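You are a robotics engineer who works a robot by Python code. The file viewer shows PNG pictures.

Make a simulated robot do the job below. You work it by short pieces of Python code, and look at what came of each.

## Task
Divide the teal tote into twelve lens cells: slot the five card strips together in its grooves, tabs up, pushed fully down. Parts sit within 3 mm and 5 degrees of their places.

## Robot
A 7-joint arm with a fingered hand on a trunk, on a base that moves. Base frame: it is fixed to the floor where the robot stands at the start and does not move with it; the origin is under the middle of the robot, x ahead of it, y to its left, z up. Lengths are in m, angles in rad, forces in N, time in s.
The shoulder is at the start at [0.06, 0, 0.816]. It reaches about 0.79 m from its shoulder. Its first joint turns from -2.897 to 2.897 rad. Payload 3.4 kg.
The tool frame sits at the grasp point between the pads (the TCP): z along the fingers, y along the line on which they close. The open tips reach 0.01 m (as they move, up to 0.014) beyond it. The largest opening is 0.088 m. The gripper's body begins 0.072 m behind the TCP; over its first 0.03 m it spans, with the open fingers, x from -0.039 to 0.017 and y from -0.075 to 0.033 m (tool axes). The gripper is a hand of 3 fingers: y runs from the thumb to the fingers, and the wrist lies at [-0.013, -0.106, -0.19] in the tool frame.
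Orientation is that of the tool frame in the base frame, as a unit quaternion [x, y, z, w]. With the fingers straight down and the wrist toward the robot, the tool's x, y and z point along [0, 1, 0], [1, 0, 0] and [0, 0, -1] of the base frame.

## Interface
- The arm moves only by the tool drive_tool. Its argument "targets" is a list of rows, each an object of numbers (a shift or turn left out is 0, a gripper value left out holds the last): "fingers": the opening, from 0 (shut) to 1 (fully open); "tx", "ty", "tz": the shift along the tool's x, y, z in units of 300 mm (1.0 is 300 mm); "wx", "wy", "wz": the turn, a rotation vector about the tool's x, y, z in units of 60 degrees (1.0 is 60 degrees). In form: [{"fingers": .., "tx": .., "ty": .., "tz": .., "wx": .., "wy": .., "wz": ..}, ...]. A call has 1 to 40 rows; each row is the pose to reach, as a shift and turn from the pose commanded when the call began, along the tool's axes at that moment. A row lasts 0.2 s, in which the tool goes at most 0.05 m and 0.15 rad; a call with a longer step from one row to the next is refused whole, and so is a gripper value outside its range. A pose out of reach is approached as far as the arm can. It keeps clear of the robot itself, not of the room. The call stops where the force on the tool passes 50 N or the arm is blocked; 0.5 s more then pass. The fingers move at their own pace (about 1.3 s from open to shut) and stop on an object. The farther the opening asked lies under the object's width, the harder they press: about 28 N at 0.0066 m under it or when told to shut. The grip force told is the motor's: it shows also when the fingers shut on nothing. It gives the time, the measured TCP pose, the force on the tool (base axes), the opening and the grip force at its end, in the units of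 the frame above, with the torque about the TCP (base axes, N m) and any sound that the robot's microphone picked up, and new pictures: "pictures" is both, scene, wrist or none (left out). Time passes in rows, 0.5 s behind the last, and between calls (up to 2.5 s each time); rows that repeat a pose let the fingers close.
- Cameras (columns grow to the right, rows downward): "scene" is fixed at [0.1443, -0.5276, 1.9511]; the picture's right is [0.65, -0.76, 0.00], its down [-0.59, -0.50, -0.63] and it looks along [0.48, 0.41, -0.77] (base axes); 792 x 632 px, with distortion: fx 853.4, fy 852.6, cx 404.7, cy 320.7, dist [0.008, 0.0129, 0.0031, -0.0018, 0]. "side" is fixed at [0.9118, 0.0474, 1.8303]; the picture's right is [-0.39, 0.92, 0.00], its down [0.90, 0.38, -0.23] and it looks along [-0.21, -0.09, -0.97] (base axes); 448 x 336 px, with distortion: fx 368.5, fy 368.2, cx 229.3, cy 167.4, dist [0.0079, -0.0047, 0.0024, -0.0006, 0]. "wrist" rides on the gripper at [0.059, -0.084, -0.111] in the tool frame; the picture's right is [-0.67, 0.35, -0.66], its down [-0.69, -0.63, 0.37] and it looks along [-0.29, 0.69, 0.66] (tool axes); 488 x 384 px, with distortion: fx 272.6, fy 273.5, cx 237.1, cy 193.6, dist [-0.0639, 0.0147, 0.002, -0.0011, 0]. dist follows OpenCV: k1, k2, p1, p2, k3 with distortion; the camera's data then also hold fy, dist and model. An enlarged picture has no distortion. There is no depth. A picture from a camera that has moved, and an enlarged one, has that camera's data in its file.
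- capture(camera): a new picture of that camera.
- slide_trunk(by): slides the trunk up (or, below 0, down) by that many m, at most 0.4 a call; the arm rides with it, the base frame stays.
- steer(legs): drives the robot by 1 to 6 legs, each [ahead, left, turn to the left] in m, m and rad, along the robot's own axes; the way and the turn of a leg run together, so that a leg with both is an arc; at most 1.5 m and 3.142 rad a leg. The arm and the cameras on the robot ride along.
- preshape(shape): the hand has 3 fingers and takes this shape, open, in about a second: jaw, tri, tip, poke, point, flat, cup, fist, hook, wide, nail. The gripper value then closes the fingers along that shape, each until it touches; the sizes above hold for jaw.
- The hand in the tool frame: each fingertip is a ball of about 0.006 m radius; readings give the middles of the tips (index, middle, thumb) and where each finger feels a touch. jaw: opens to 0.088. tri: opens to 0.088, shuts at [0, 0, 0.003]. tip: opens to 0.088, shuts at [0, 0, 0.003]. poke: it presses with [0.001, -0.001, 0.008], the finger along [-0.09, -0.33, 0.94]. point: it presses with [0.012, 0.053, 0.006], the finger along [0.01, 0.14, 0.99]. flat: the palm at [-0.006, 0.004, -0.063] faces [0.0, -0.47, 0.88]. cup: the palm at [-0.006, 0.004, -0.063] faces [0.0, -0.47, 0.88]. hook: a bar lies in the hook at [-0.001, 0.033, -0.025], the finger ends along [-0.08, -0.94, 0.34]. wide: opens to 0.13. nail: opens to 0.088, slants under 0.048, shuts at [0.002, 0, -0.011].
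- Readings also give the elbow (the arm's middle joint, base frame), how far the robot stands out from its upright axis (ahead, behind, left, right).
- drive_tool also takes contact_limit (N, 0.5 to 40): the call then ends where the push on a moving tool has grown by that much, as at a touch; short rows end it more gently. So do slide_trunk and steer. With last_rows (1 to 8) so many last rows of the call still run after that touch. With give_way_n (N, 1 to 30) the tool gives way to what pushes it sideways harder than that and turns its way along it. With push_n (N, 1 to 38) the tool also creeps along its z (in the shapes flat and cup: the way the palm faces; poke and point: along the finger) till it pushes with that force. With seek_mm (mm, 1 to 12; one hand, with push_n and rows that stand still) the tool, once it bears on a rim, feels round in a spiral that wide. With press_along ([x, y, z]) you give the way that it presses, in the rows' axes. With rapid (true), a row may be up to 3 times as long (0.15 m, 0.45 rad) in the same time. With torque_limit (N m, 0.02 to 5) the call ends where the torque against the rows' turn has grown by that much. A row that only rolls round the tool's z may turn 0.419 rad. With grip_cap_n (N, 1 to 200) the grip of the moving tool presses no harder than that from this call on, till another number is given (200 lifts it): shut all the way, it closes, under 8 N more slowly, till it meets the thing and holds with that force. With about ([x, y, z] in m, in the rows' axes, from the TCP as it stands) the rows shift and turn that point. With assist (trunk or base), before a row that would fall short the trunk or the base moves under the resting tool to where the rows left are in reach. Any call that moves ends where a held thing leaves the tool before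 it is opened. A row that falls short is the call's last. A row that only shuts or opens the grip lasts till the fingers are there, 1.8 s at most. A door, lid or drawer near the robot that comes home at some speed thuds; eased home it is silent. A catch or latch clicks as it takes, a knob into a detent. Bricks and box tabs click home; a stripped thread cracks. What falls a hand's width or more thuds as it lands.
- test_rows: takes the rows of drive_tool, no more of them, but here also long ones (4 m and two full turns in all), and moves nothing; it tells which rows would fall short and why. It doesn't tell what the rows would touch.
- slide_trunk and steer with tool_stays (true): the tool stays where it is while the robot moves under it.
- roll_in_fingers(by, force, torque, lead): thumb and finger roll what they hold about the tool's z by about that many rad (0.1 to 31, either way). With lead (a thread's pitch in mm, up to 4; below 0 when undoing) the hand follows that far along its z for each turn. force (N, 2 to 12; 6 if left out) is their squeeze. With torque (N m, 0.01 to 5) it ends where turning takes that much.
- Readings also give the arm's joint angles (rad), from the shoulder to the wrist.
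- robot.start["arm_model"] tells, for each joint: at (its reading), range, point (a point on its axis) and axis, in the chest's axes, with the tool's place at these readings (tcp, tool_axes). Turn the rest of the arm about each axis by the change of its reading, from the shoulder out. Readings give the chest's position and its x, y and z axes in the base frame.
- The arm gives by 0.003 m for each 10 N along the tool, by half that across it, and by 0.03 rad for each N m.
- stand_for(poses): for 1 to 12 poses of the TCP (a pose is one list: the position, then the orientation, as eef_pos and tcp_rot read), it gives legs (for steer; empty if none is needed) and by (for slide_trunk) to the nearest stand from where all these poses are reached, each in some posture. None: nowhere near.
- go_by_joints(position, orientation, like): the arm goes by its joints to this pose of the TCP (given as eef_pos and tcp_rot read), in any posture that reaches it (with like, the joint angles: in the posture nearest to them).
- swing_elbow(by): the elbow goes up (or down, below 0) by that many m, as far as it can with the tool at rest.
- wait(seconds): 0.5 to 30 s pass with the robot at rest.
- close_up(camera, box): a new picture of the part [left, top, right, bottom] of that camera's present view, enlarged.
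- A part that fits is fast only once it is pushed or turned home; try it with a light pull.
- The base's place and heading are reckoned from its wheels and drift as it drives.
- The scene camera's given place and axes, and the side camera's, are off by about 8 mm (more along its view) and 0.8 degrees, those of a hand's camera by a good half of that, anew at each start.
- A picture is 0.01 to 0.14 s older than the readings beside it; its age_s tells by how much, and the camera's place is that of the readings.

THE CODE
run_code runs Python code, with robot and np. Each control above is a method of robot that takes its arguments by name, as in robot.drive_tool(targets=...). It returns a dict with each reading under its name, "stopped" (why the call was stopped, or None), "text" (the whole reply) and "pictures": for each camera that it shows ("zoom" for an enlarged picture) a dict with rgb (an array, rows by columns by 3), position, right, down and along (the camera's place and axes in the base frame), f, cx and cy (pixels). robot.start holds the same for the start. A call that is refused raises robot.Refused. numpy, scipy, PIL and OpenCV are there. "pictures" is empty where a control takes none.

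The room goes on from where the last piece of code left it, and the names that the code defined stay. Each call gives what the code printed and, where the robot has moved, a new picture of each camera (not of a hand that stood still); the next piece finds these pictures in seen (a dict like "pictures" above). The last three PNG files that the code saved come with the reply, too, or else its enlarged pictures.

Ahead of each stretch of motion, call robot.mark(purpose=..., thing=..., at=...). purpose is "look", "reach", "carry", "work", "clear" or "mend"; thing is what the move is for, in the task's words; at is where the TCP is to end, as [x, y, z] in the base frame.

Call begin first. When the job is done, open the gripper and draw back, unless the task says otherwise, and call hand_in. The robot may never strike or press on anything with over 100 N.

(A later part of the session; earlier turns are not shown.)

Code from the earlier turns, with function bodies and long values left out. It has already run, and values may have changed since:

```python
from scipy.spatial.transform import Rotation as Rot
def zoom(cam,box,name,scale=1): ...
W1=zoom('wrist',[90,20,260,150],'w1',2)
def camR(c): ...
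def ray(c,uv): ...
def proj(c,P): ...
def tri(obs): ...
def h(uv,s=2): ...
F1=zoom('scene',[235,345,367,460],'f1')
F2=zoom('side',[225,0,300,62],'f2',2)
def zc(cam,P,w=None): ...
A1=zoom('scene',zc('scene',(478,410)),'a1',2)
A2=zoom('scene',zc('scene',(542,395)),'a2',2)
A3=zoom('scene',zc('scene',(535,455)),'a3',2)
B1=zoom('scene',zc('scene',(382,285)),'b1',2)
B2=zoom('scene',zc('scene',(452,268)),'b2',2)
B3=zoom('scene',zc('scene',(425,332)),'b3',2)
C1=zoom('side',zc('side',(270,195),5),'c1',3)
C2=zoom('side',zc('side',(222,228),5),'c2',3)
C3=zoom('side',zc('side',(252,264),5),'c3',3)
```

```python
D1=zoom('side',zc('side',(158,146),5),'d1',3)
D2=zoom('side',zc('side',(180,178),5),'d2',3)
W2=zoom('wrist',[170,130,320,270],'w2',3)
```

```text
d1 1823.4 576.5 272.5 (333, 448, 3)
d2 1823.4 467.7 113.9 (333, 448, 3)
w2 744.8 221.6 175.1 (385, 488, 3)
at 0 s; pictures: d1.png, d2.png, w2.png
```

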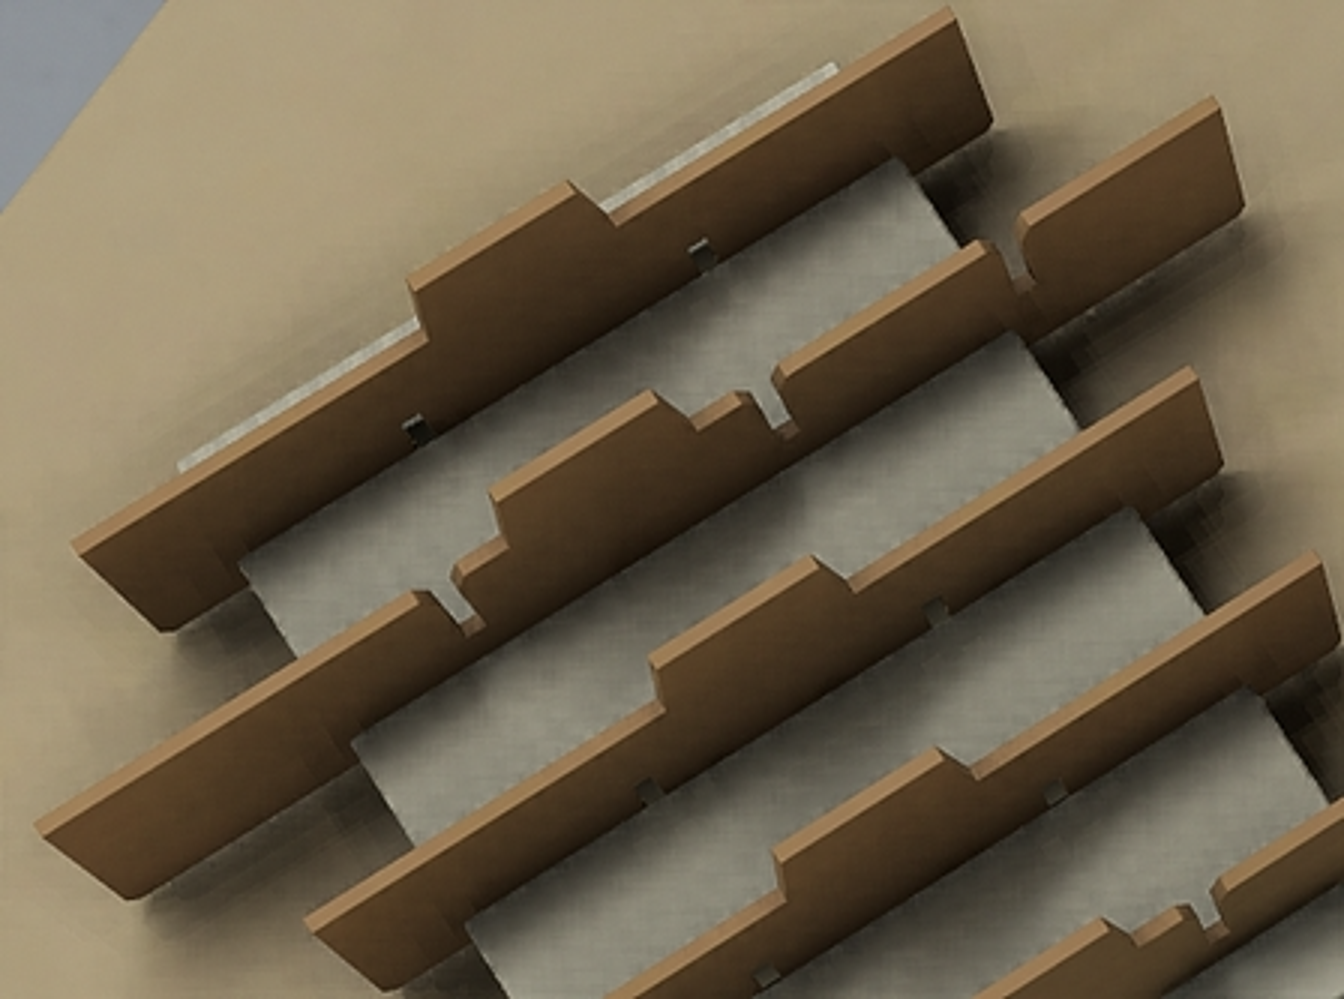

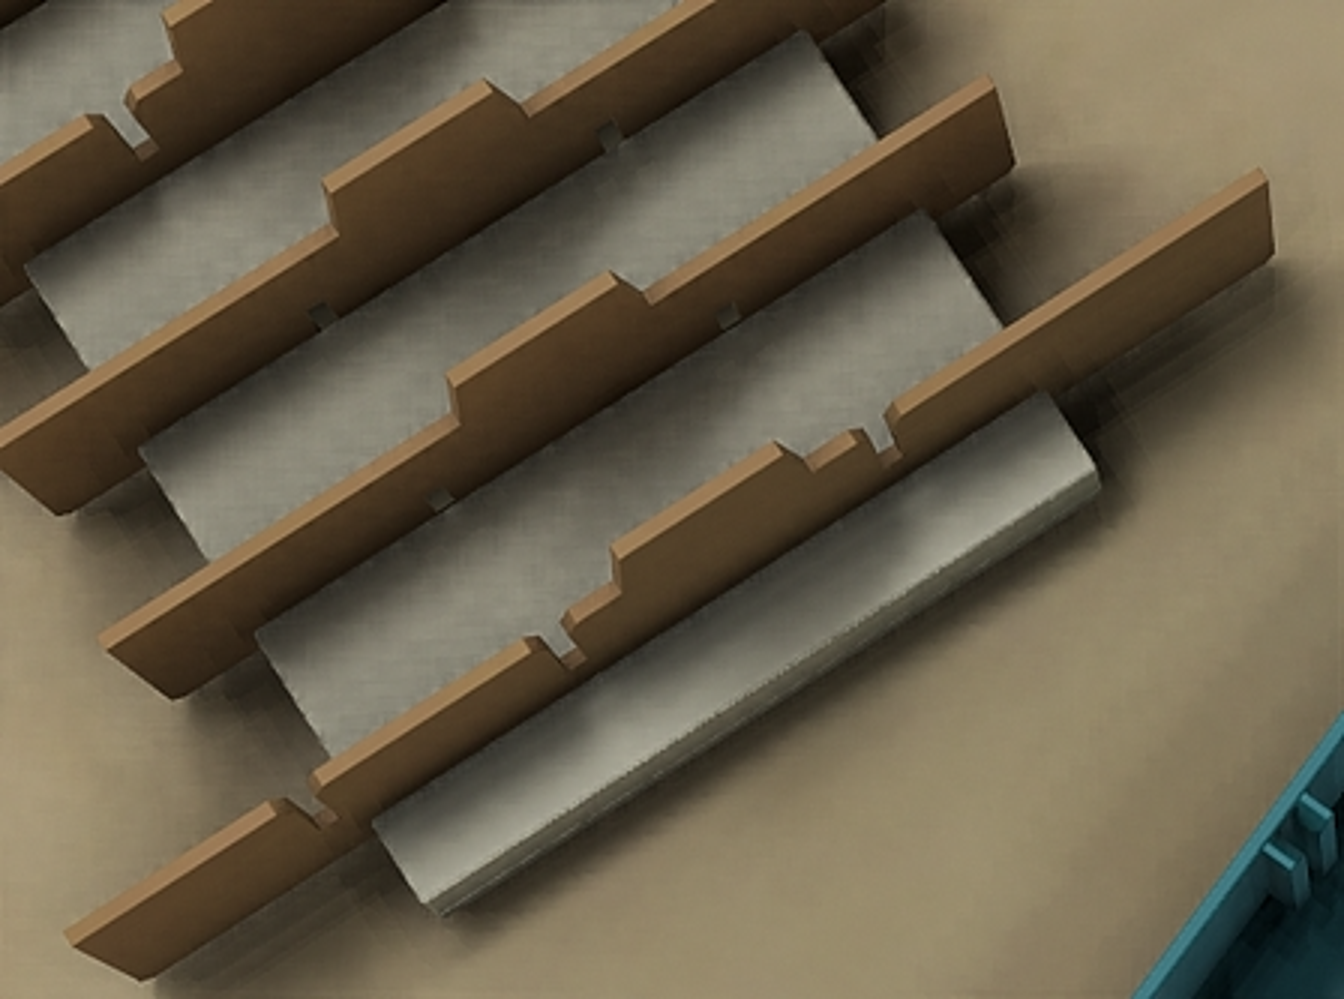

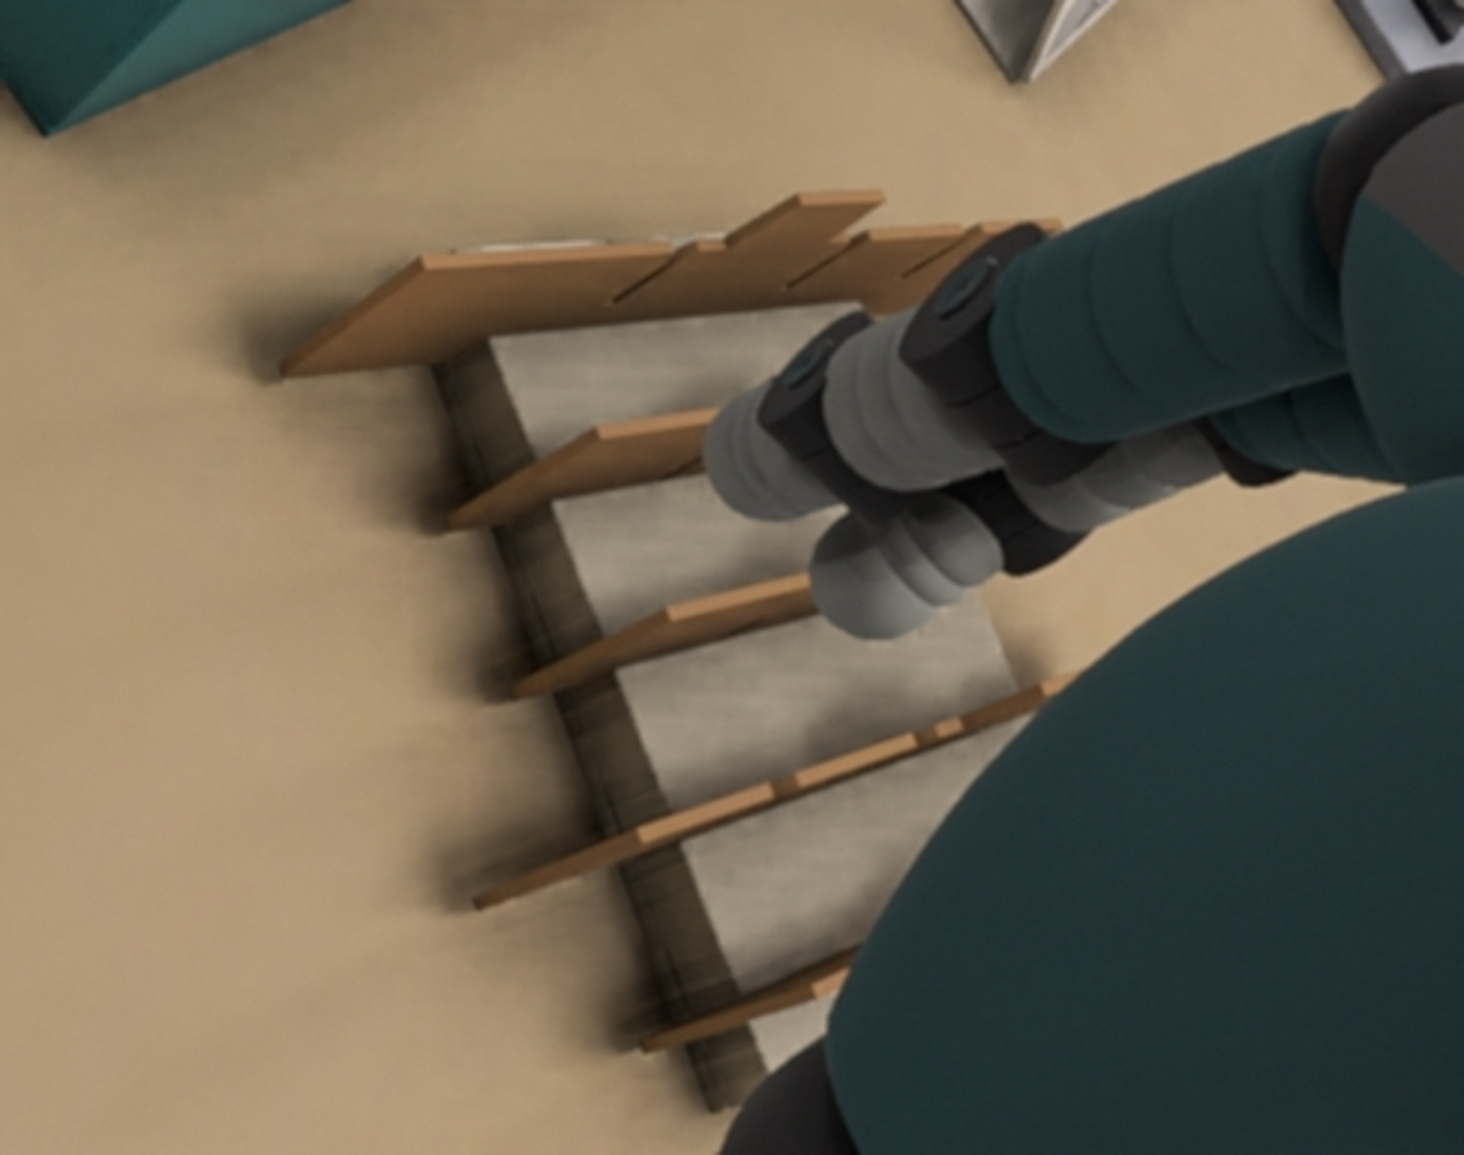

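```python
from scipy.optimize import least_squares
def Rz(a): return Rot.from_rotvec([0,0,a]).as_matrix()
P0=dict(cs=np.zeros(6),cd=np.zeros(6),cw=np.zeros(6),
 tp=np.array([0.848,0.056,-0.235]),zt=np.array([0.87]),td=np.array([0.24,0.18,0.055,0.003,0.003]),
 g=np.array([-0.07,-0.02,0.045]),gv=np.array([-0.029,0.029]),rib=np.array([0.006,0.002,0.007,0.001]),
 sd=np.array([0.234,0.175,0.05,0.003,0.02,0.017,0.021,0.012]), # Ll,Ls,h,t,tabh,tabtop,tabbase,taboff
 sl=np.array([-0.07,-0.02,0.045,0.002,0.025]), ss=np.array([-0.029,0.029,0.025]), ch=np.array([0.003,0.003]), zs=np.array([0.003]),
 s1=np.array([0.80,-0.137,-0.595,0,0]),s2=np.array([0.777,-0.169,-0.595,0,0]),s3=np.array([0.755,-0.202,-0.595,0,0]),s4=np.array([0.733,-0.235,-0.595,0,0]),s5=np.array([0.711,-0.268,-0.595,0,0]),
 scr=np.array([0.0,0.02,-0.10,-0.02,0.02,-0.10]))
def corr(c,d):
    R=camR(c); o=dict(c); R2=Rot.from_rotvec(d[3:]).as_matrix()@R
    o['position']=np.array(c['position'])+R.T@d[:3]; o['right'],o['down'],o['along']=R2
    return o
def cc(p,name,c): return corr(c,p[{'scene':'cs','side':'cd','wrist':'cw'}[name]])
def toteP(p,u,v,z): return np.array([p['tp'][0],p['tp'][1],p['zt'][0]])+Rz(p['tp'][2])@np.array([u,v,z])
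def tc(k,top):
    su,sv={'A':(-1,1),'B':(1,1),'C':(1,-1),'D':(-1,-1)}[k]
    if top=='f': return lambda p: toteP(p,su*(p['td'][0]/2-p['td'][3]),sv*(p['td'][1]/2-p['td'][3]),p['td'][4])
    return lambda p: toteP(p,su*p['td'][0]/2,sv*p['td'][1]/2,p['td'][2]*top)
def ribL(i,sv,k,top): # on long walls; k in -2,-1,1,2
    return lambda p: toteP(p,p['g'][i]+np.sign(k)*p['rib'][0 if abs(k)==2 else 1],sv*(p['td'][1]/2-p['td'][3]-p['rib'][2]),p['td'][2]-p['rib'][3] if top else p['td'][4])
def ribS(i,su,k,top):
    return lambda p: toteP(p,su*(p['td'][0]/2-p['td'][3]-p['rib'][2]),p['gv'][i]+np.sign(k)*p['rib'][0 if abs(k)==2 else 1],p['td'][2]-p['rib'][3] if top else p['td'][4])
def stripT(p,i):
    s=p['s%d'%i]; R=Rz(s[2])@Rot.from_rotvec([s[3],s[4],0]).as_matrix()
    return np.array([s[0],s[1],p['zt'][0]+p['zs'][0]]),R
def sloc(p,i,what,e,side,k=0):
    Ll,Ls,hh,t,th,tt,tb,to=p['sd']; lng=i in(1,4); L=Ll if lng else Ls; fl=-1 if i==1 else 1
    off=to*fl if lng else 0
    if what=='end': s,z=e*L/2,hh
    elif what=='tt': s,z=off+e*tt,hh+th
    elif what=='tb': s,z=off+e*tb,hh
    elif what=='slot': s,z=((p['sl'][k]*fl+e*p['sl'][3],p['sl'][4]) if lng else (p['ss'][k]+e*p['sl'][3],p['ss'][2]))
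    elif what=='c1': s,z=e*L/2,p['ch'][1]
    elif what=='c2': s,z=e*(L/2-p['ch'][0]),0
    return np.array([s,side*t/2,z])
def sp(i,what,e,side=-1,k=0):
    def f(p):
        o,R=stripT(p,i); return o+R@sloc(p,i,what,e,side,k)
    return f
OBS=[]
def add(name,c,sc,f,uv,sig=1.0,tag=''): OBS.append((name,c,f,np.array(h(uv,sc)),sig,tag))
for f,uv in [(tc('A',1),(75,586)),(tc('A',0),(109,862)),(tc('B','f'),(1503,130))]: add('scene',B1,2,f,uv,1.5)
for i,l in enumerate([[(389,751),(411,740),(437,728),(459,716)],[(683,598),(704,587),(729,574),(750,563)],[(1054,403),(1074,392),(1098,379),(1118,369)]]):
    for k,uv in zip((-2,-1,1,2),l): add('scene',B1,2,ribL(i,1,k,0),uv)
for i,l in enumerate([[(370,487),(439,450)],[(672,333),(740,295)],[(1052,135),(1119,100)]]):
    for k,uv in zip((-2,2),l): add('scene',B1,2,ribL(i,1,k,1),uv)
for i,k,uv in [(1,2,(357,814)),(1,-2,(404,868)),(0,2,(609,1101)),(0,-2,(657,1157))]: add('scene',B1,2,ribS(i,-1,k,1),uv)
for f,uv in [(tc('B',1),(678,48)),(tc('C',1),(1502,831)),(tc('C',0),(1461,1108)),(tc('B','f'),(666,334))]: add('scene',B2,2,f,uv,1.5)
for i,l in [(1,[(852,569),(869,585),(886,602),(903,618)]),(0,[(1108,821),(1126,838),(1144,855),(1162,871)])]:
    for k,uv in zip((2,1,-1,-2),l): add('scene',B2,2,ribS(i,1,k,0),uv)
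for i,k,uv in [(1,2,(870,302)),(1,-2,(920,350)),(0,2,(1136,555)),(0,-2,(1187,605))]: add('scene',B2,2,ribS(i,1,k,1),uv)
add('scene',B3,2,tc('D',1),(338,913),1.5);add('scene',B3,2,tc('D',0),(346,1182),1.5)
for i,l in enumerate([[(565,716),(638,676)],[(877,540),(949,500)],[(1272,317),(1343,278)]]):
    for k,uv in zip((-2,2),l): add('scene',B3,2,ribL(i,-1,k,1),uv)
for f,uv in [(tc('D',1),(275,98)),(tc('A',1),(1183,740)),(tc('D','f'),(268,192)),(tc('A','f'),(1098,777)),(ribS(0,-1,-2,1),(517,334)),(ribS(0,-1,2,1),(578,375)),(ribS(1,-1,-2,1),(810,540)),(ribS(1,-1,2,1),(871,581)),
  (ribS(0,-1,-2,0),(492,389)),(ribS(0,-1,2,0),(547,428)),(ribS(1,-1,-2,0),(769,587)),(ribS(1,-1,2,0),(824,626)),(ribL(0,-1,-2,1),(171,323)),(ribL(0,-1,2,1),(131,380))]: add('side',C1,3,f,uv,0.8)
for f,uv in [(tc('C',1),(106,802)),(ribL(1,-1,-2,1),(710,70)),(ribL(1,-1,2,1),(669,129)),(ribL(2,-1,-2,1),(475,388)),(ribL(2,-1,2,1),(433,447))]: add('side',C2,3,f,uv,0.8)
for f,uv in [(tc('B',1),(595,976)),(ribL(1,1,-2,1),(1098,138)),(ribL(1,1,2,1),(1057,197)),(ribL(2,1,-2,1),(868,472)),(ribL(2,1,2,1),(827,531)),(ribS(1,1,2,1),(332,710)),(ribS(1,1,-2,1),(271,668))]: add('side',C3,3,f,uv,0.8)
L=[(sp(1,'end',-1),(73,303)),(sp(1,'end',-1,1),(66,285)),(sp(1,'slot',-1,k=2),(657,296)),(sp(1,'slot',1,k=2),(688,288)),(sp(1,'slot',-1,k=1),(1142,186)),(sp(1,'slot',1,k=1),(1173,178)),(sp(1,'slot',-1,k=0),(1512,103)),(sp(1,'slot',1,k=0),(1541,96)),
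(sp(1,'tt',-1),(822,34)),(sp(1,'tb',-1),(787,143)),(sp(1,'tb',1),(1077,80)),(sp(2,'end',-1),(399,511)),(sp(2,'end',-1,1),(392,493)),(sp(2,'tt',-1),(985,279)),(sp(2,'tt',1),(1234,221)),(sp(2,'tb',-1),(947,386)),(sp(2,'tb',1),(1241,320)),
(sp(2,'slot',-1,k=0),(833,527)),(sp(2,'slot',1,k=0),(863,520)),(sp(2,'slot',-1,k=1),(1288,422)),(sp(2,'slot',1,k=1),(1318,416)),
(sp(3,'end',-1),(497,782)),(sp(3,'tt',-1),(1094,547)),(sp(3,'tt',1),(1349,487)),(sp(3,'tb',-1),(1056,653)),(sp(3,'tb',1),(1354,583)),(sp(3,'slot',-1,k=0),(937,793)),(sp(3,'slot',1,k=0),(968,786)),(sp(3,'slot',-1,k=1),(1400,683)),(sp(3,'slot',1,k=1),(1431,677)),
(sp(4,'end',-1),(352,1124)),(sp(4,'slot',-1,k=0),(685,1162)),(sp(4,'slot',1,k=0),(717,1154)),(sp(4,'slot',-1,k=1),(1083,1066)),(sp(4,'slot',1,k=1),(1115,1058)),(sp(4,'tt',-1),(1269,811)),(sp(4,'tt',1),(1528,749)),(sp(4,'tb',-1),(1226,915)),(sp(4,'tb',1),(1531,844)),
(sp(1,'c1',-1),(70,531)),(sp(1,'c2',-1),(86,541)),(sp(2,'c1',-1),(385,738)),(sp(2,'c2',-1),(400,748)),(sp(3,'c1',-1),(480,1005)),(sp(3,'c2',-1),(495,1015))]
for f,uv in L: add('scene',A1,2,f,uv)
L=[(sp(1,'end',1),(1110,79)),(sp(1,'end',1,1),(1102,61)),(sp(1,'tt',-1),(54,214)),(sp(1,'tt',1),(301,160)),(sp(1,'c1',1),(1053,311)),(sp(1,'c2',1),(1034,329)),(sp(2,'end',1),(1005,377)),(sp(2,'c1',1),(951,607)),(sp(2,'c2',1),(932,625)),
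(sp(3,'end',1),(1127,636)),(sp(3,'c1',1),(1068,862)),(sp(3,'c2',1),(1048,880)),(sp(4,'end',1),(1487,849)),(sp(4,'end',1,1),(1478,830)),(sp(4,'c1',1),(1416,1071)),(sp(4,'c2',1),(1396,1089)),(sp(4,'slot',-1,k=2),(824,1122)),(sp(4,'slot',1,k=2),(855,1114)),(sp(5,'end',1),(1386,1185))]
for f,uv in L: add('scene',A2,2,f,uv)
L=[(sp(5,'end',-1),(21,819)),(sp(5,'tt',-1),(644,577)),(sp(5,'tt',1),(909,512)),(sp(5,'tb',-1),(600,679)),(sp(5,'tb',1),(909,605)),(sp(5,'slot',-1,k=0),(473,817)),(sp(5,'slot',1,k=0),(504,810)),(sp(5,'slot',-1,k=1),(953,699)),(sp(5,'slot',1,k=1),(984,692)),(sp(5,'end',1),(1471,467)),(sp(5,'c1',1),(1400,686)),(sp(5,'c2',1),(1379,703))]
for f,uv in L: add('scene',A3,2,f,uv)
L=[(sp(5,'end',-1),(948,5)),(sp(5,'end',-1,1),(956,19)),(sp(5,'end',1),(71,541)),(sp(5,'end',1,1),(80,555)),(sp(5,'tt',-1),(569,180)),(sp(5,'tt',1),(407,277)),(sp(4,'end',-1),(1214,95)),(sp(4,'end',-1,1),(1222,109)),(sp(4,'end',1),(34,824)),(sp(4,'end',1,1),(43,838)),(sp(4,'tt',-1),(651,390)),(sp(4,'tt',1),(489,488)),
(sp(3,'end',-1),(1190,365)),(sp(3,'end',1),(303,916)),(sp(3,'tt',-1),(811,555)),(sp(3,'tt',1),(648,656))]
for f,uv in L: add('side',D1,3,f,uv,0.6)
L=[(sp(2,'end',-1),(988,74)),(sp(2,'end',1),(97,637)),(sp(2,'tt',-1),(611,271)),(sp(2,'tt',1),(447,374)),(sp(1,'end',-1),(1260,168)),(sp(1,'end',1),(65,933)),(sp(1,'tt',-1),(776,442)),(sp(1,'tt',1),(611,547))]
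for f,uv in L: add('side',D2,3,f,uv,0.6)
for f,uv in [(sp(1,'end',-1),(424,268)),(sp(1,'tt',-1),(803,205)),(sp(1,'tt',1),(885,201)),(sp(2,'end',-1),(600,439)),(sp(3,'end',-1),(669,619)),(sp(4,'end',-1),(641,841)),(tc('D',0),(47,137))]: add('wrist',W2,3,f,uv,1.0,'w0')
for f,uv in [(tc('A',1),(123,63)),(tc('B',1),(659,77)),(tc('C',1),(919,483)),(tc('D',1),(526,642)),(tc('D',0),(429,743)),(tc('A',0),(55,217))]: add('wrist',W1,2,f,uv,1.0,'w0')
st=robot.start
def toolT(r): return np.array(r['eef_pos']),Rot.from_quat(r['tcp_rot']).as_matrix()
o0,R0=toolT(st)
def fixed(P): return lambda p: P
ft=[o0+R0@np.array(t) for t in st['fingertips']]
add('scene',F1,1,fixed(ft[1]),(534,274),4,'tip');add('scene',F1,1,fixed(ft[0]),(483,237),4,'tip');add('scene',F1,1,fixed(ft[2]),(170,548),5,'tip')
add('wrist',W2,3,fixed(ft[1]),(875,572),3,'tip');add('wrist',W2,3,fixed(ft[0]),(768,457),3,'tip')
def scr(o,R,i): return lambda p: o+R@p['scr'][3*i:3*i+3]
add('scene',F1,1,scr(o0,R0,0),(271,113),1,'scr');add('scene',F1,1,scr(o0,R0,1),(360,185),1,'scr')
add('side',F2,2,scr(o0,R0,0),(472,110),1,'scr');add('side',F2,2,scr(o0,R0,1),(344,67),1,'scr')
def priors(p):
    r=[p['cs']/np.array([.006,.006,.012,.01,.01,.01]),p['cd']/np.array([.006,.006,.012,.01,.01,.01]),p['cw']/np.array([.003,.003,.006,.006,.006,.006])]
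    for i in range(1,6): r.append(p['s%d'%i][3:]/np.array([0.02,0.001]))
    return np.concatenate(r)
def solve(P,obs,free=None,pri=priors,loss='soft_l1'):
    keys=free or list(P); n=[len(P[k]) for k in keys]; ix=np.cumsum([0]+n)
    def un(x):
        p=dict(P)
        for j,k in enumerate(keys): p[k]=x[ix[j]:ix[j+1]]
        return p
    def res(x):
        p=un(x); cache={}; r=[]
        for name,c,f,uv,sig,tag in obs:
            if id(c) not in cache: cache[id(c)]=cc(p,name,c)
            r.append((proj(cache[id(c)],f(p))[0]-uv)/sig)
        return np.concatenate(r+[pri(p)])
    s=least_squares(res,np.concatenate([P[k] for k in keys]),x_scale=0.001,loss=loss,f_scale=2,max_nfev=40)
    cov=np.linalg.pinv(s.jac.T@s.jac); sdv=np.sqrt(np.diag(cov))
    return un(s.x),s.fun,{k:sdv[ix[j]:ix[j+1]] for j,k in enumerate(keys)}
import time; t=time.time()
P1,r,sdv=solve(P0,OBS)
print(time.time()-t, np.sqrt(np.mean(r**2)))
for k in P1: print(k,P1[k],sdv[k])
for j,o in enumerate(OBS):
    if np.abs(r[2*j:2*j+2]).max()>2 or o[5]: print(j,o[0],o[5],o[3],r[2*j:2*j+2])
```

```text
20.61301279067993 0.4330513476828104
cs [-0.0076 -0.0042 -0.004   0.01    0.0049  0.0027] [0.0026 0.0014 0.0071 0.001  0.0027 0.0032]
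cd [ 0.0017 -0.0013  0.0041  0.0026 -0.0021 -0.007 ] [0.0022 0.0029 0.0056 0.0022 0.0017 0.004 ]
cw [-0.0023  0.0016 -0.0028 -0.001  -0.0043  0.0031] [0.0009 0.0008 0.0018 0.0032 0.0031 0.003 ]
tp [ 0.8423  0.0619 -0.2398] [0.0028 0.0018 0.0041]
zt [0.8621] [0.0023]
td [0.2443 0.1845 0.0584 0.0027 0.0032] [0.0018 0.0013 0.0006 0.0002 0.0004]
g [-0.0748 -0.025   0.0398] [0.0005 0.0002 0.0003]
gv [-0.0298  0.0299] [0.0002 0.0002]
rib [ 0.0058  0.0021  0.0059 -0.0002] [0.0001 0.0001 0.0002 0.0003]
sd [0.2372 0.1775 0.0536 0.0029 0.0217 0.0159 0.019  0.0074] [0.0017 0.0013 0.0005 0.0001 0.0002 0.0001 0.0002 0.0001]
sl [-0.0747 -0.0248  0.0398  0.002   0.0262] [0.0006 0.0002 0.0003 0.0001 0.0003]
ss [-0.0298  0.0299  0.0278] [0.0002 0.0002 0.0003]
ch [0.0021 0.0032] [0.0001 0.0002]
zs [0.0049] [0.0005]
s1 [ 0.7934 -0.1316 -0.5952 -0.0018 -0.0001] [0.0024 0.0014 0.0042 0.0037 0.0009]
s2 [ 0.7709 -0.1646 -0.5952 -0.0041 -0.0001] [0.0022 0.0014 0.0043 0.0037 0.0009]
s3 [ 0.7486 -0.1977 -0.5957 -0.0029 -0.0002] [0.0021 0.0015 0.0043 0.0035 0.0009]
s4 [ 0.7264 -0.2306 -0.5953 -0.0024 -0.0003] [0.002  0.0016 0.0042 0.0036 0.0009]
s5 [ 0.704  -0.2636 -0.5958 -0.0041  0.0004] [0.0019 0.0017 0.0043 0.0036 0.0009]
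scr [ 0.0055  0.0009 -0.0952 -0.0195  0.0007 -0.094 ] [0.0008 0.0008 0.0013 0.0008 0.0007 0.0013]
175 wrist w0 [141.  89.] [ 0.104  -0.1735]
176 wrist w0 [267.3333  68.    ] [-0.7176 -0.4172]
177 wrist w0 [294.6667  66.6667] [ 0.2127 -0.2777]
178 wrist w0 [199.6667 146.    ] [-0.2069 -0.5219]
179 wrist w0 [222.6667 206.    ] [0.1647 0.0716]
180 wrist w0 [213.3333 280.    ] [-0.2893  0.1075]
181 wrist w0 [15.3333 45.3333] [-0.4295  0.0408]
182 wrist w0 [61.25 31.25] [-0.0262  0.0372]
183 wrist w0 [329.25  38.25] [-0.144   0.0104]
184 wrist w0 [459.25 241.25] [ 2.1108 -0.0497]
185 wrist w0 [262.75 320.75] [0.6371 0.9381]
186 wrist w0 [214.25 371.25] [-0.3443  0.0701]
187 wrist w0 [ 27.25 108.25] [-0.2894  0.2125]
188 scene tip [534. 274.] [-0.1744  0.4829]
189 scene tip [483. 237.] [ 0.1864 -0.007 ]
190 scene tip [170. 548.] [-0.4531 -0.3641]
191 wrist tip [291.3333 190.3333] [-1.0244  0.2546]
192 wrist tip [255.6667 152.    ] [ 0.9255 -0.3003]
193 scene scr [271. 113.] [0.1745 0.0436]
194 scene scr [360. 185.] [-0.0898 -0.0205]
195 side scr [235.75  54.75] [ 0.3154 -0.0844]
196 side scr [171.75  33.25] [-0.1636  0.0437]
at 0 s; pictures: none, as the robot has not moved
```

```python
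def priors2(p):
    return np.concatenate([priors(p),[(p['td'][0]-2*p['td'][3]-0.24)/0.0004,(p['td'][1]-2*p['td'][3]-0.18)/0.0004,(p['gv'][1]-p['gv'][0]-0.06)/0.0001,(p['g'][2]-p['g'][0]-0.115)/0.0001]])
P1,r,sdv=solve(P1,OBS,pri=priors2)
for k in P1: print(k,P1[k],sdv[k])
SC=cc(P1,'scene',st['pictures']['scene']); SD=cc(P1,'side',st['pictures']['side'])
def onz(c,uv,z):
    o,d=ray(c,uv); return o+d*(z-o[2])/d[2]
zt=P1['zt'][0]
def toT(P,p=None):
    p=p or P1
    return Rz(-p['tp'][2])@(P-np.array([p['tp'][0],p['tp'][1],p['zt'][0]]))
for n,c,uv in [('wallcorner',SC,(235,346)),('wallcorner',SD,(337,167)),('corner',SC,(468,628)),('corner',SD,(166,61)),('faredge',SC,(570,152)),('frontedge',SC,(791,362)),('signL',SC,(531,252)),('signF',SC,(609,319)),('signF2',SC,(770,212))]:
    P=onz(c,uv,zt); print(n,P,toT(P))
print('signtop',tri([(SC,(570,150)),(SD,(121,261))]))
print('robot in tote frame',toT(np.zeros(3)))
for i in range(1,6): print(i,toT(stripT(P1,i)[0]))
G1=zoom('scene',[120,280,420,630],'g1',2)
G2=zoom('side',[220,0,448,200],'g2',3)
G3=zoom('wrist',[0,0,488,384],'g3',2)
```

```text
cs [-0.0071 -0.0046 -0.0084  0.0099  0.0049  0.0026] [0.0025 0.0013 0.0018 0.001  0.0027 0.0032]
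cd [ 0.0013 -0.0002  0.0006  0.0028 -0.0022 -0.007 ] [0.0021 0.0023 0.0014 0.0022 0.0017 0.004 ]
cw [-0.0023  0.0016 -0.0034 -0.0011 -0.0041  0.003 ] [0.0009 0.0008 0.0016 0.0031 0.0031 0.003 ]
tp [ 0.844   0.0625 -0.2399] [0.0011 0.0015 0.0041]
zt [0.8609] [0.0013]
td [0.2454 0.1853 0.0587 0.0027 0.0032] [0.0003 0.0003 0.0004 0.0002 0.0004]
g [-0.0751 -0.0251  0.0399] [0.0001 0.0001 0.0001]
gv [-0.0299  0.0301] [0.0001 0.0001]
rib [ 0.0058  0.0021  0.0059 -0.0002] [0.0001 0.0001 0.0001 0.0003]
sd [0.2383 0.1783 0.0539 0.0029 0.0218 0.016  0.019  0.0075] [0.0003 0.0002 0.0003 0.0001 0.0002 0.0001 0.0001 0.0001]
sl [-0.075  -0.025   0.04    0.002   0.0263] [0.0002 0.0001 0.0002 0.0001 0.0003]
ss [-0.03    0.03    0.0279] [0.0001 0.0001 0.0003]
ch [0.0021 0.0032] [0.0001 0.0002]
zs [0.0049] [0.0005]
s1 [ 0.7948 -0.1319 -0.5953 -0.0017 -0.0001] [0.0008 0.0013 0.0042 0.0037 0.0009]
s2 [ 0.7722 -0.165  -0.5953 -0.004  -0.0001] [0.0008 0.0013 0.0043 0.0037 0.0009]
s3 [ 0.7498 -0.1982 -0.5958 -0.0028 -0.0002] [0.0009 0.0012 0.0043 0.0035 0.0009]
s4 [ 0.7275 -0.2313 -0.5954 -0.0023 -0.0003] [0.001  0.0011 0.0042 0.0035 0.0009]
s5 [ 0.705  -0.2645 -0.5959 -0.0041  0.0004] [0.001  0.0011 0.0043 0.0036 0.0009]
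scr [ 0.0055  0.0009 -0.0955 -0.0195  0.0006 -0.0943] [0.0008 0.0007 0.0013 0.0008 0.0007 0.0012]
wallcorner [0.589  0.2301 0.8609] [-0.2875  0.1022  0.    ]
wallcorner [0.5903 0.2319 0.8609] [-0.2867  0.1043 -0.    ]
corner [ 0.478  -0.3345  0.8609] [-0.2611 -0.4726  0.    ]
corner [ 0.4783 -0.3264  0.8609] [-0.2628 -0.4647  0.    ]
faredge [1.3432 0.0885 0.8609] [0.4787 0.1439 0.    ]
frontedge [ 1.1446 -0.4639  0.8609] [ 0.4171 -0.4399  0.    ]
signL [ 1.0713 -0.0109  0.8609] [ 0.2382 -0.0173  0.    ]
signF [ 1.0308 -0.1977  0.8609] [ 0.2433 -0.2084  0.    ]
signF2 [ 1.4419 -0.2855  0.8609] [ 0.6635 -0.1959  0.    ]
signtop (array([ 0.9834, -0.104 ,  1.2007]), [np.float64(9.8), np.float64(9.8)])
robot in tote frame [-0.805  -0.2613 -0.8609]
1 [-0.0016 -0.2005  0.0049]
2 [-0.0156 -0.2381  0.0049]
3 [-0.0295 -0.2756  0.0049]
4 [-0.0433 -0.313   0.0049]
5 [-0.0573 -0.3507  0.0049]
g1 1545.6 639.1 74.1 (632, 792, 3)
g2 611.3 68.3 278.6 (333, 448, 3)
g3 254.6 235.6 195.7 (385, 488, 3)
at 0 s; pictures: g1.png, g2.png, g3.png
```

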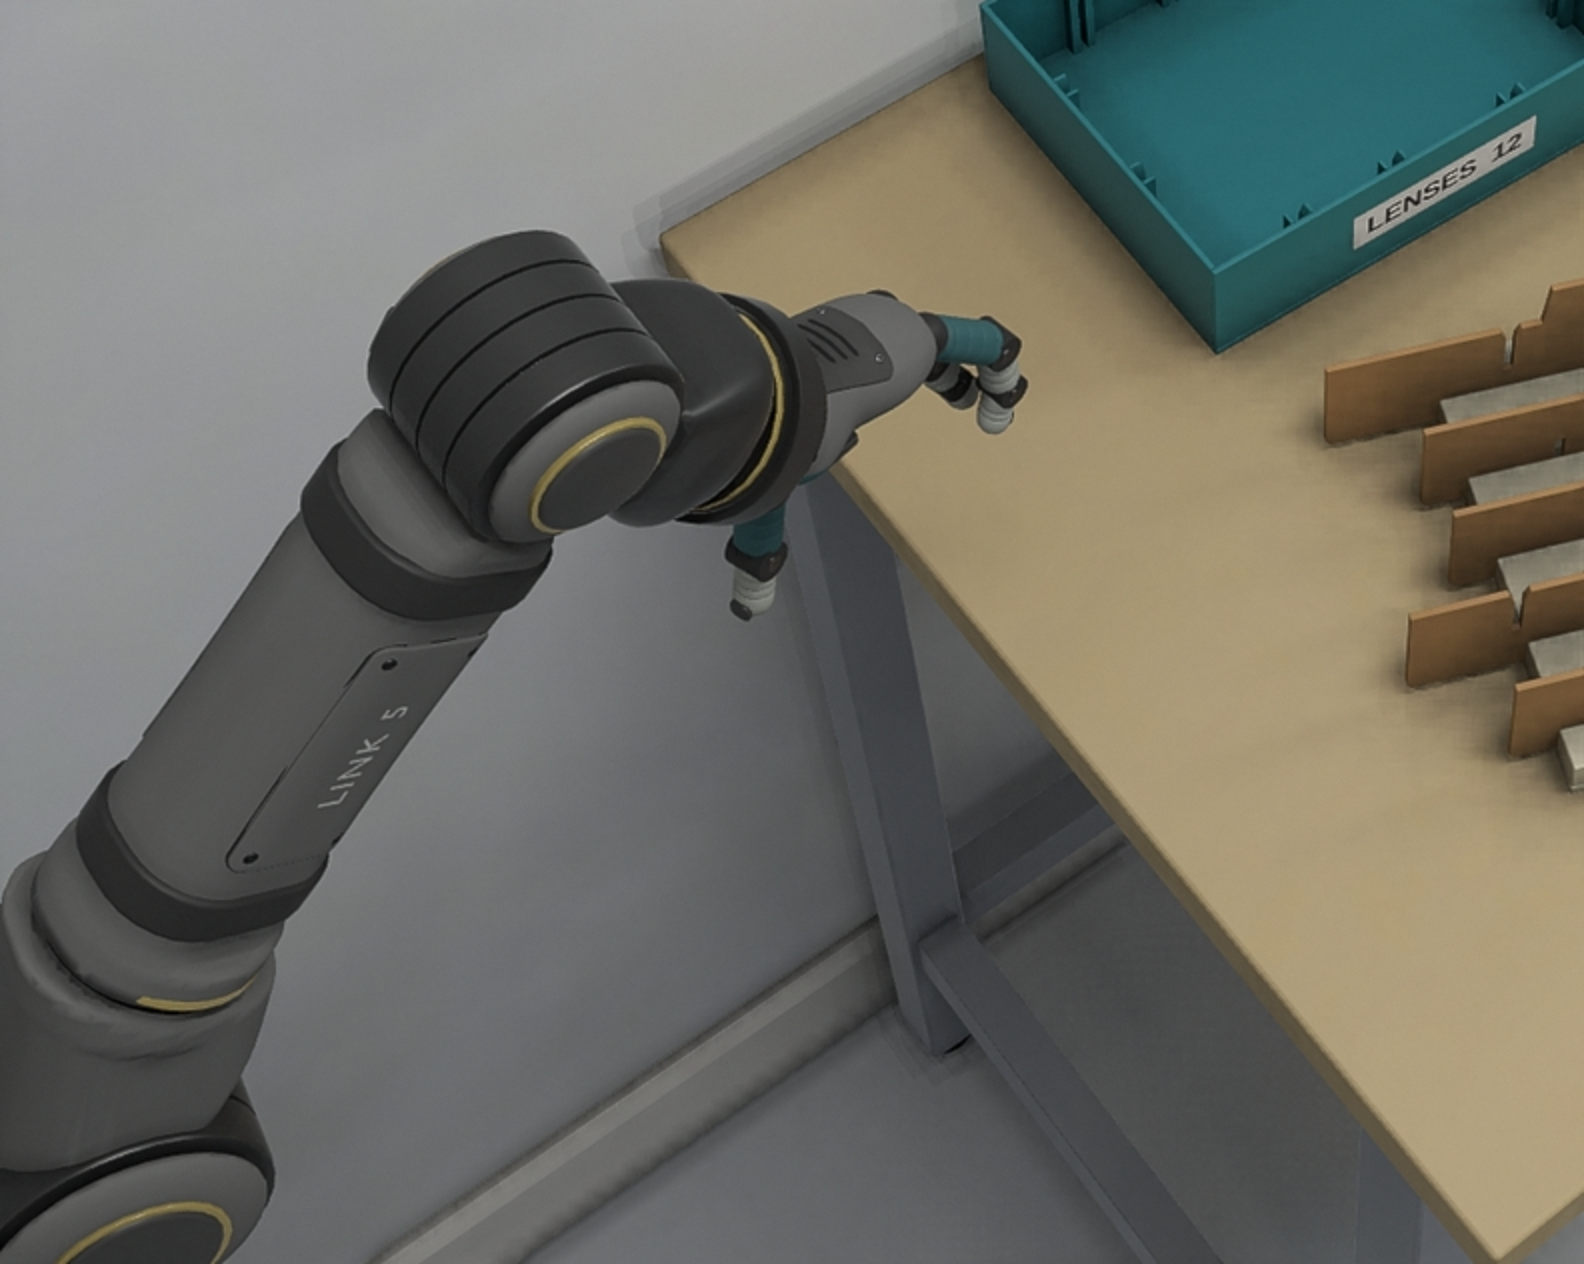

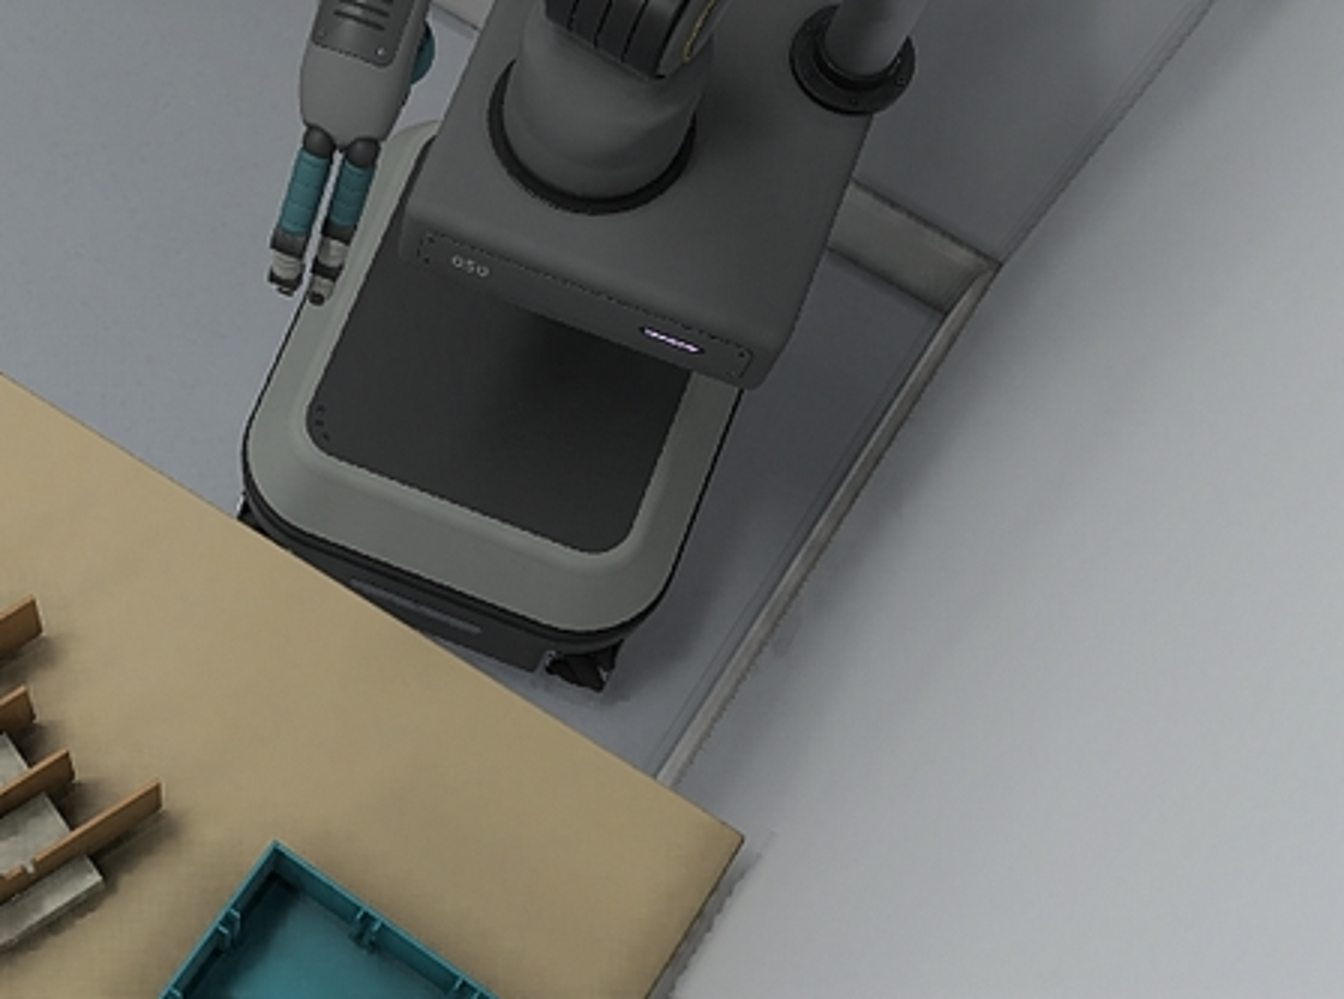

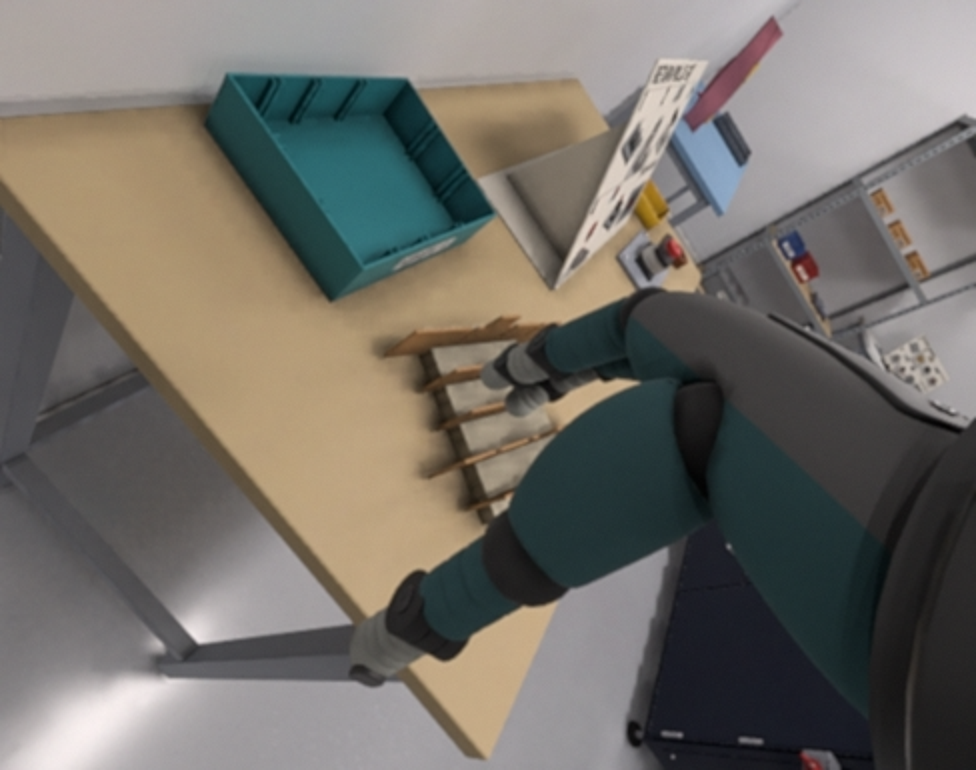

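```python
g2=cc(P1,'side',G2); g1=cc(P1,'scene',G1); g3=cc(P1,'wrist',G3)
for n,uv,z in [('platL',(405,215),0.66),('platR',(775,350),0.66),('platRlow',(752,388),0.60),('armbase',(590,120),0.66),('baseL',(245,470),0.25),('baseR',(620,635),0.25),('wheel',(600,690),0.0),('skirt',(660,775),0.0),('skirt2',(945,315),0.0)]:
    P=onz(g2,h(uv,3),z); print(n,P,toT(P))
for n,uv,z in [('legfoot',(935,1055),0.0),('skirt',(525,1262),0.0),('skirt',(890,1005),0.0)]:
    P=onz(g1,h(uv,2),z); print(n,P,toT(P))
P,e=tri([(g1,h((920,945))),(g3,h((5,465)))]);print(P,e,toT(P))
for z in (0.15,0.2):
  for uv in [(920,945),(1150,1264)]: print(z,toT(onz(g1,h(uv),z)))
print('signtop',toT(tri([(SC,(570,150)),(g3,h((658,60)))])[0]),tri([(SC,(570,150)),(g3,h((658,60)))]))
AM=st['arm_model']; q0=np.array(AM['at']); rng=np.array(AM['range']); AP=np.array(AM['point']); AA=np.array(AM['axis']); AA/=np.linalg.norm(AA,axis=1)[:,None]
def fk(q):
    R=np.eye(3); t=np.zeros(3); pts=[];axs=[]
    for i in range(7):
        pts.append(R@AP[i]+t); axs.append(R@AA[i])
        Ri=Rot.from_rotvec(AA[i]*(q[i]-q0[i])).as_matrix(); t=t+R@(AP[i]-Ri@AP[i]); R=R@Ri
    return R@np.array(AM['tcp'])+t, R@np.array(AM['tool_axes']).T, np.array(pts),np.array(axs)
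for a in (0.035,0.3,0.6,1.0,1.5,2.0,2.5):
    q=q0.copy();q[3]=a;pp=fk(q)[2];print(a,np.linalg.norm(pp[5]-pp[1]))
def Rtool(hd):
    y=np.array([np.cos(hd),np.sin(hd),0]);z=np.array([0,0,-1.]);return np.stack([np.cross(y,z),y,z],1)
def tw(u,v,z): return toteP(P1,u,v,z)
ty=P1['tp'][2]
poses=[]
for P,hd in [(stripT(P1,4)[0]+[0,0,0.065],-0.5954+np.pi/2),(stripT(P1,1)[0]+[0,0,0.065],-0.5954-np.pi/2),(stripT(P1,1)[0]+[0,0,0.14],-0.5954-np.pi/2),(stripT(P1,5)[0]+[0,0,0.065],-0.5954+np.pi/2),(tw(0.0075,0.03,0.068),ty+np.pi/2),(tw(0.0075,0.03,0.145),ty+np.pi/2),(tw(-0.075,0,0.068),ty),(tw(0.04,0,0.14),ty)]:
    poses.append(list(P)+list(Rot.from_matrix(Rtool(hd)).as_quat()))
print(robot.stand_for(poses=poses))
```

```text
platL [ 0.1848 -0.0956  0.66  ] [-0.6028 -0.3103 -0.2009]
platR [0.1849 0.1809 0.66  ] [-0.6684 -0.0417 -0.2009]
platRlow [0.1829 0.1817 0.6   ] [-0.6705 -0.0414 -0.2609]
armbase [0.0628 0.0005 0.66  ] [-0.7441 -0.2459 -0.2009]
baseL [ 0.2331 -0.1894  0.25  ] [-0.5335 -0.3898 -0.6109]
baseR [0.2534 0.1861 0.25  ] [-0.6031 -0.0203 -0.6109]
wheel [0.2144 0.2087 0.    ] [-0.6463 -0.0077 -0.8609]
skirt [0.2775 0.2967 0.    ] [-0.6059  0.0928 -0.8609]
skirt2 [-0.3357  0.415   0.    ] [-1.2297  0.062  -0.8609]
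legfoot [0.6026 0.1817 0.    ] [-0.2628  0.0584 -0.8609]
skirt [0.337  0.2821 0.    ] [-0.5447  0.0928 -0.8609]
skirt [0.6077 0.2288 0.    ] [-0.2691  0.1053 -0.8609]
[0.6007 0.17   0.1886] [np.float64(0.8), np.float64(0.8)] [-0.2618  0.0466 -0.6723]
0.15 [-0.2548  0.0638 -0.7109]
0.15 [-0.2488 -0.1834 -0.7109]
0.2 [-0.2629  0.0417 -0.6609]
0.2 [-0.257  -0.1987 -0.6609]
signtop [ 0.2388 -0.0606  0.2613] (array([ 1.0616, -0.0531,  1.1222]), [np.float64(1.0), np.float64(1.0)])
0.035 0.5721974608571377
0.3 0.5749547746519709
0.6 0.5660091754087783
1.0 0.5345458694933283
1.5 0.46579225845057876
2.0 0.36861079743607533
2.5 0.24965387496399566
{'stopped': None, 'text': 'legs: [[0.9, -0.375, 0.0], [0.0, 0.0, 1.571]]\nby: 0.1', 'legs': [[0.9, -0.375, 0.0], [0.0, 0.0, 1.571]], 'by': 0.1, 'pictures': {}}
at 0 s; pictures: scene, wrist, side
```

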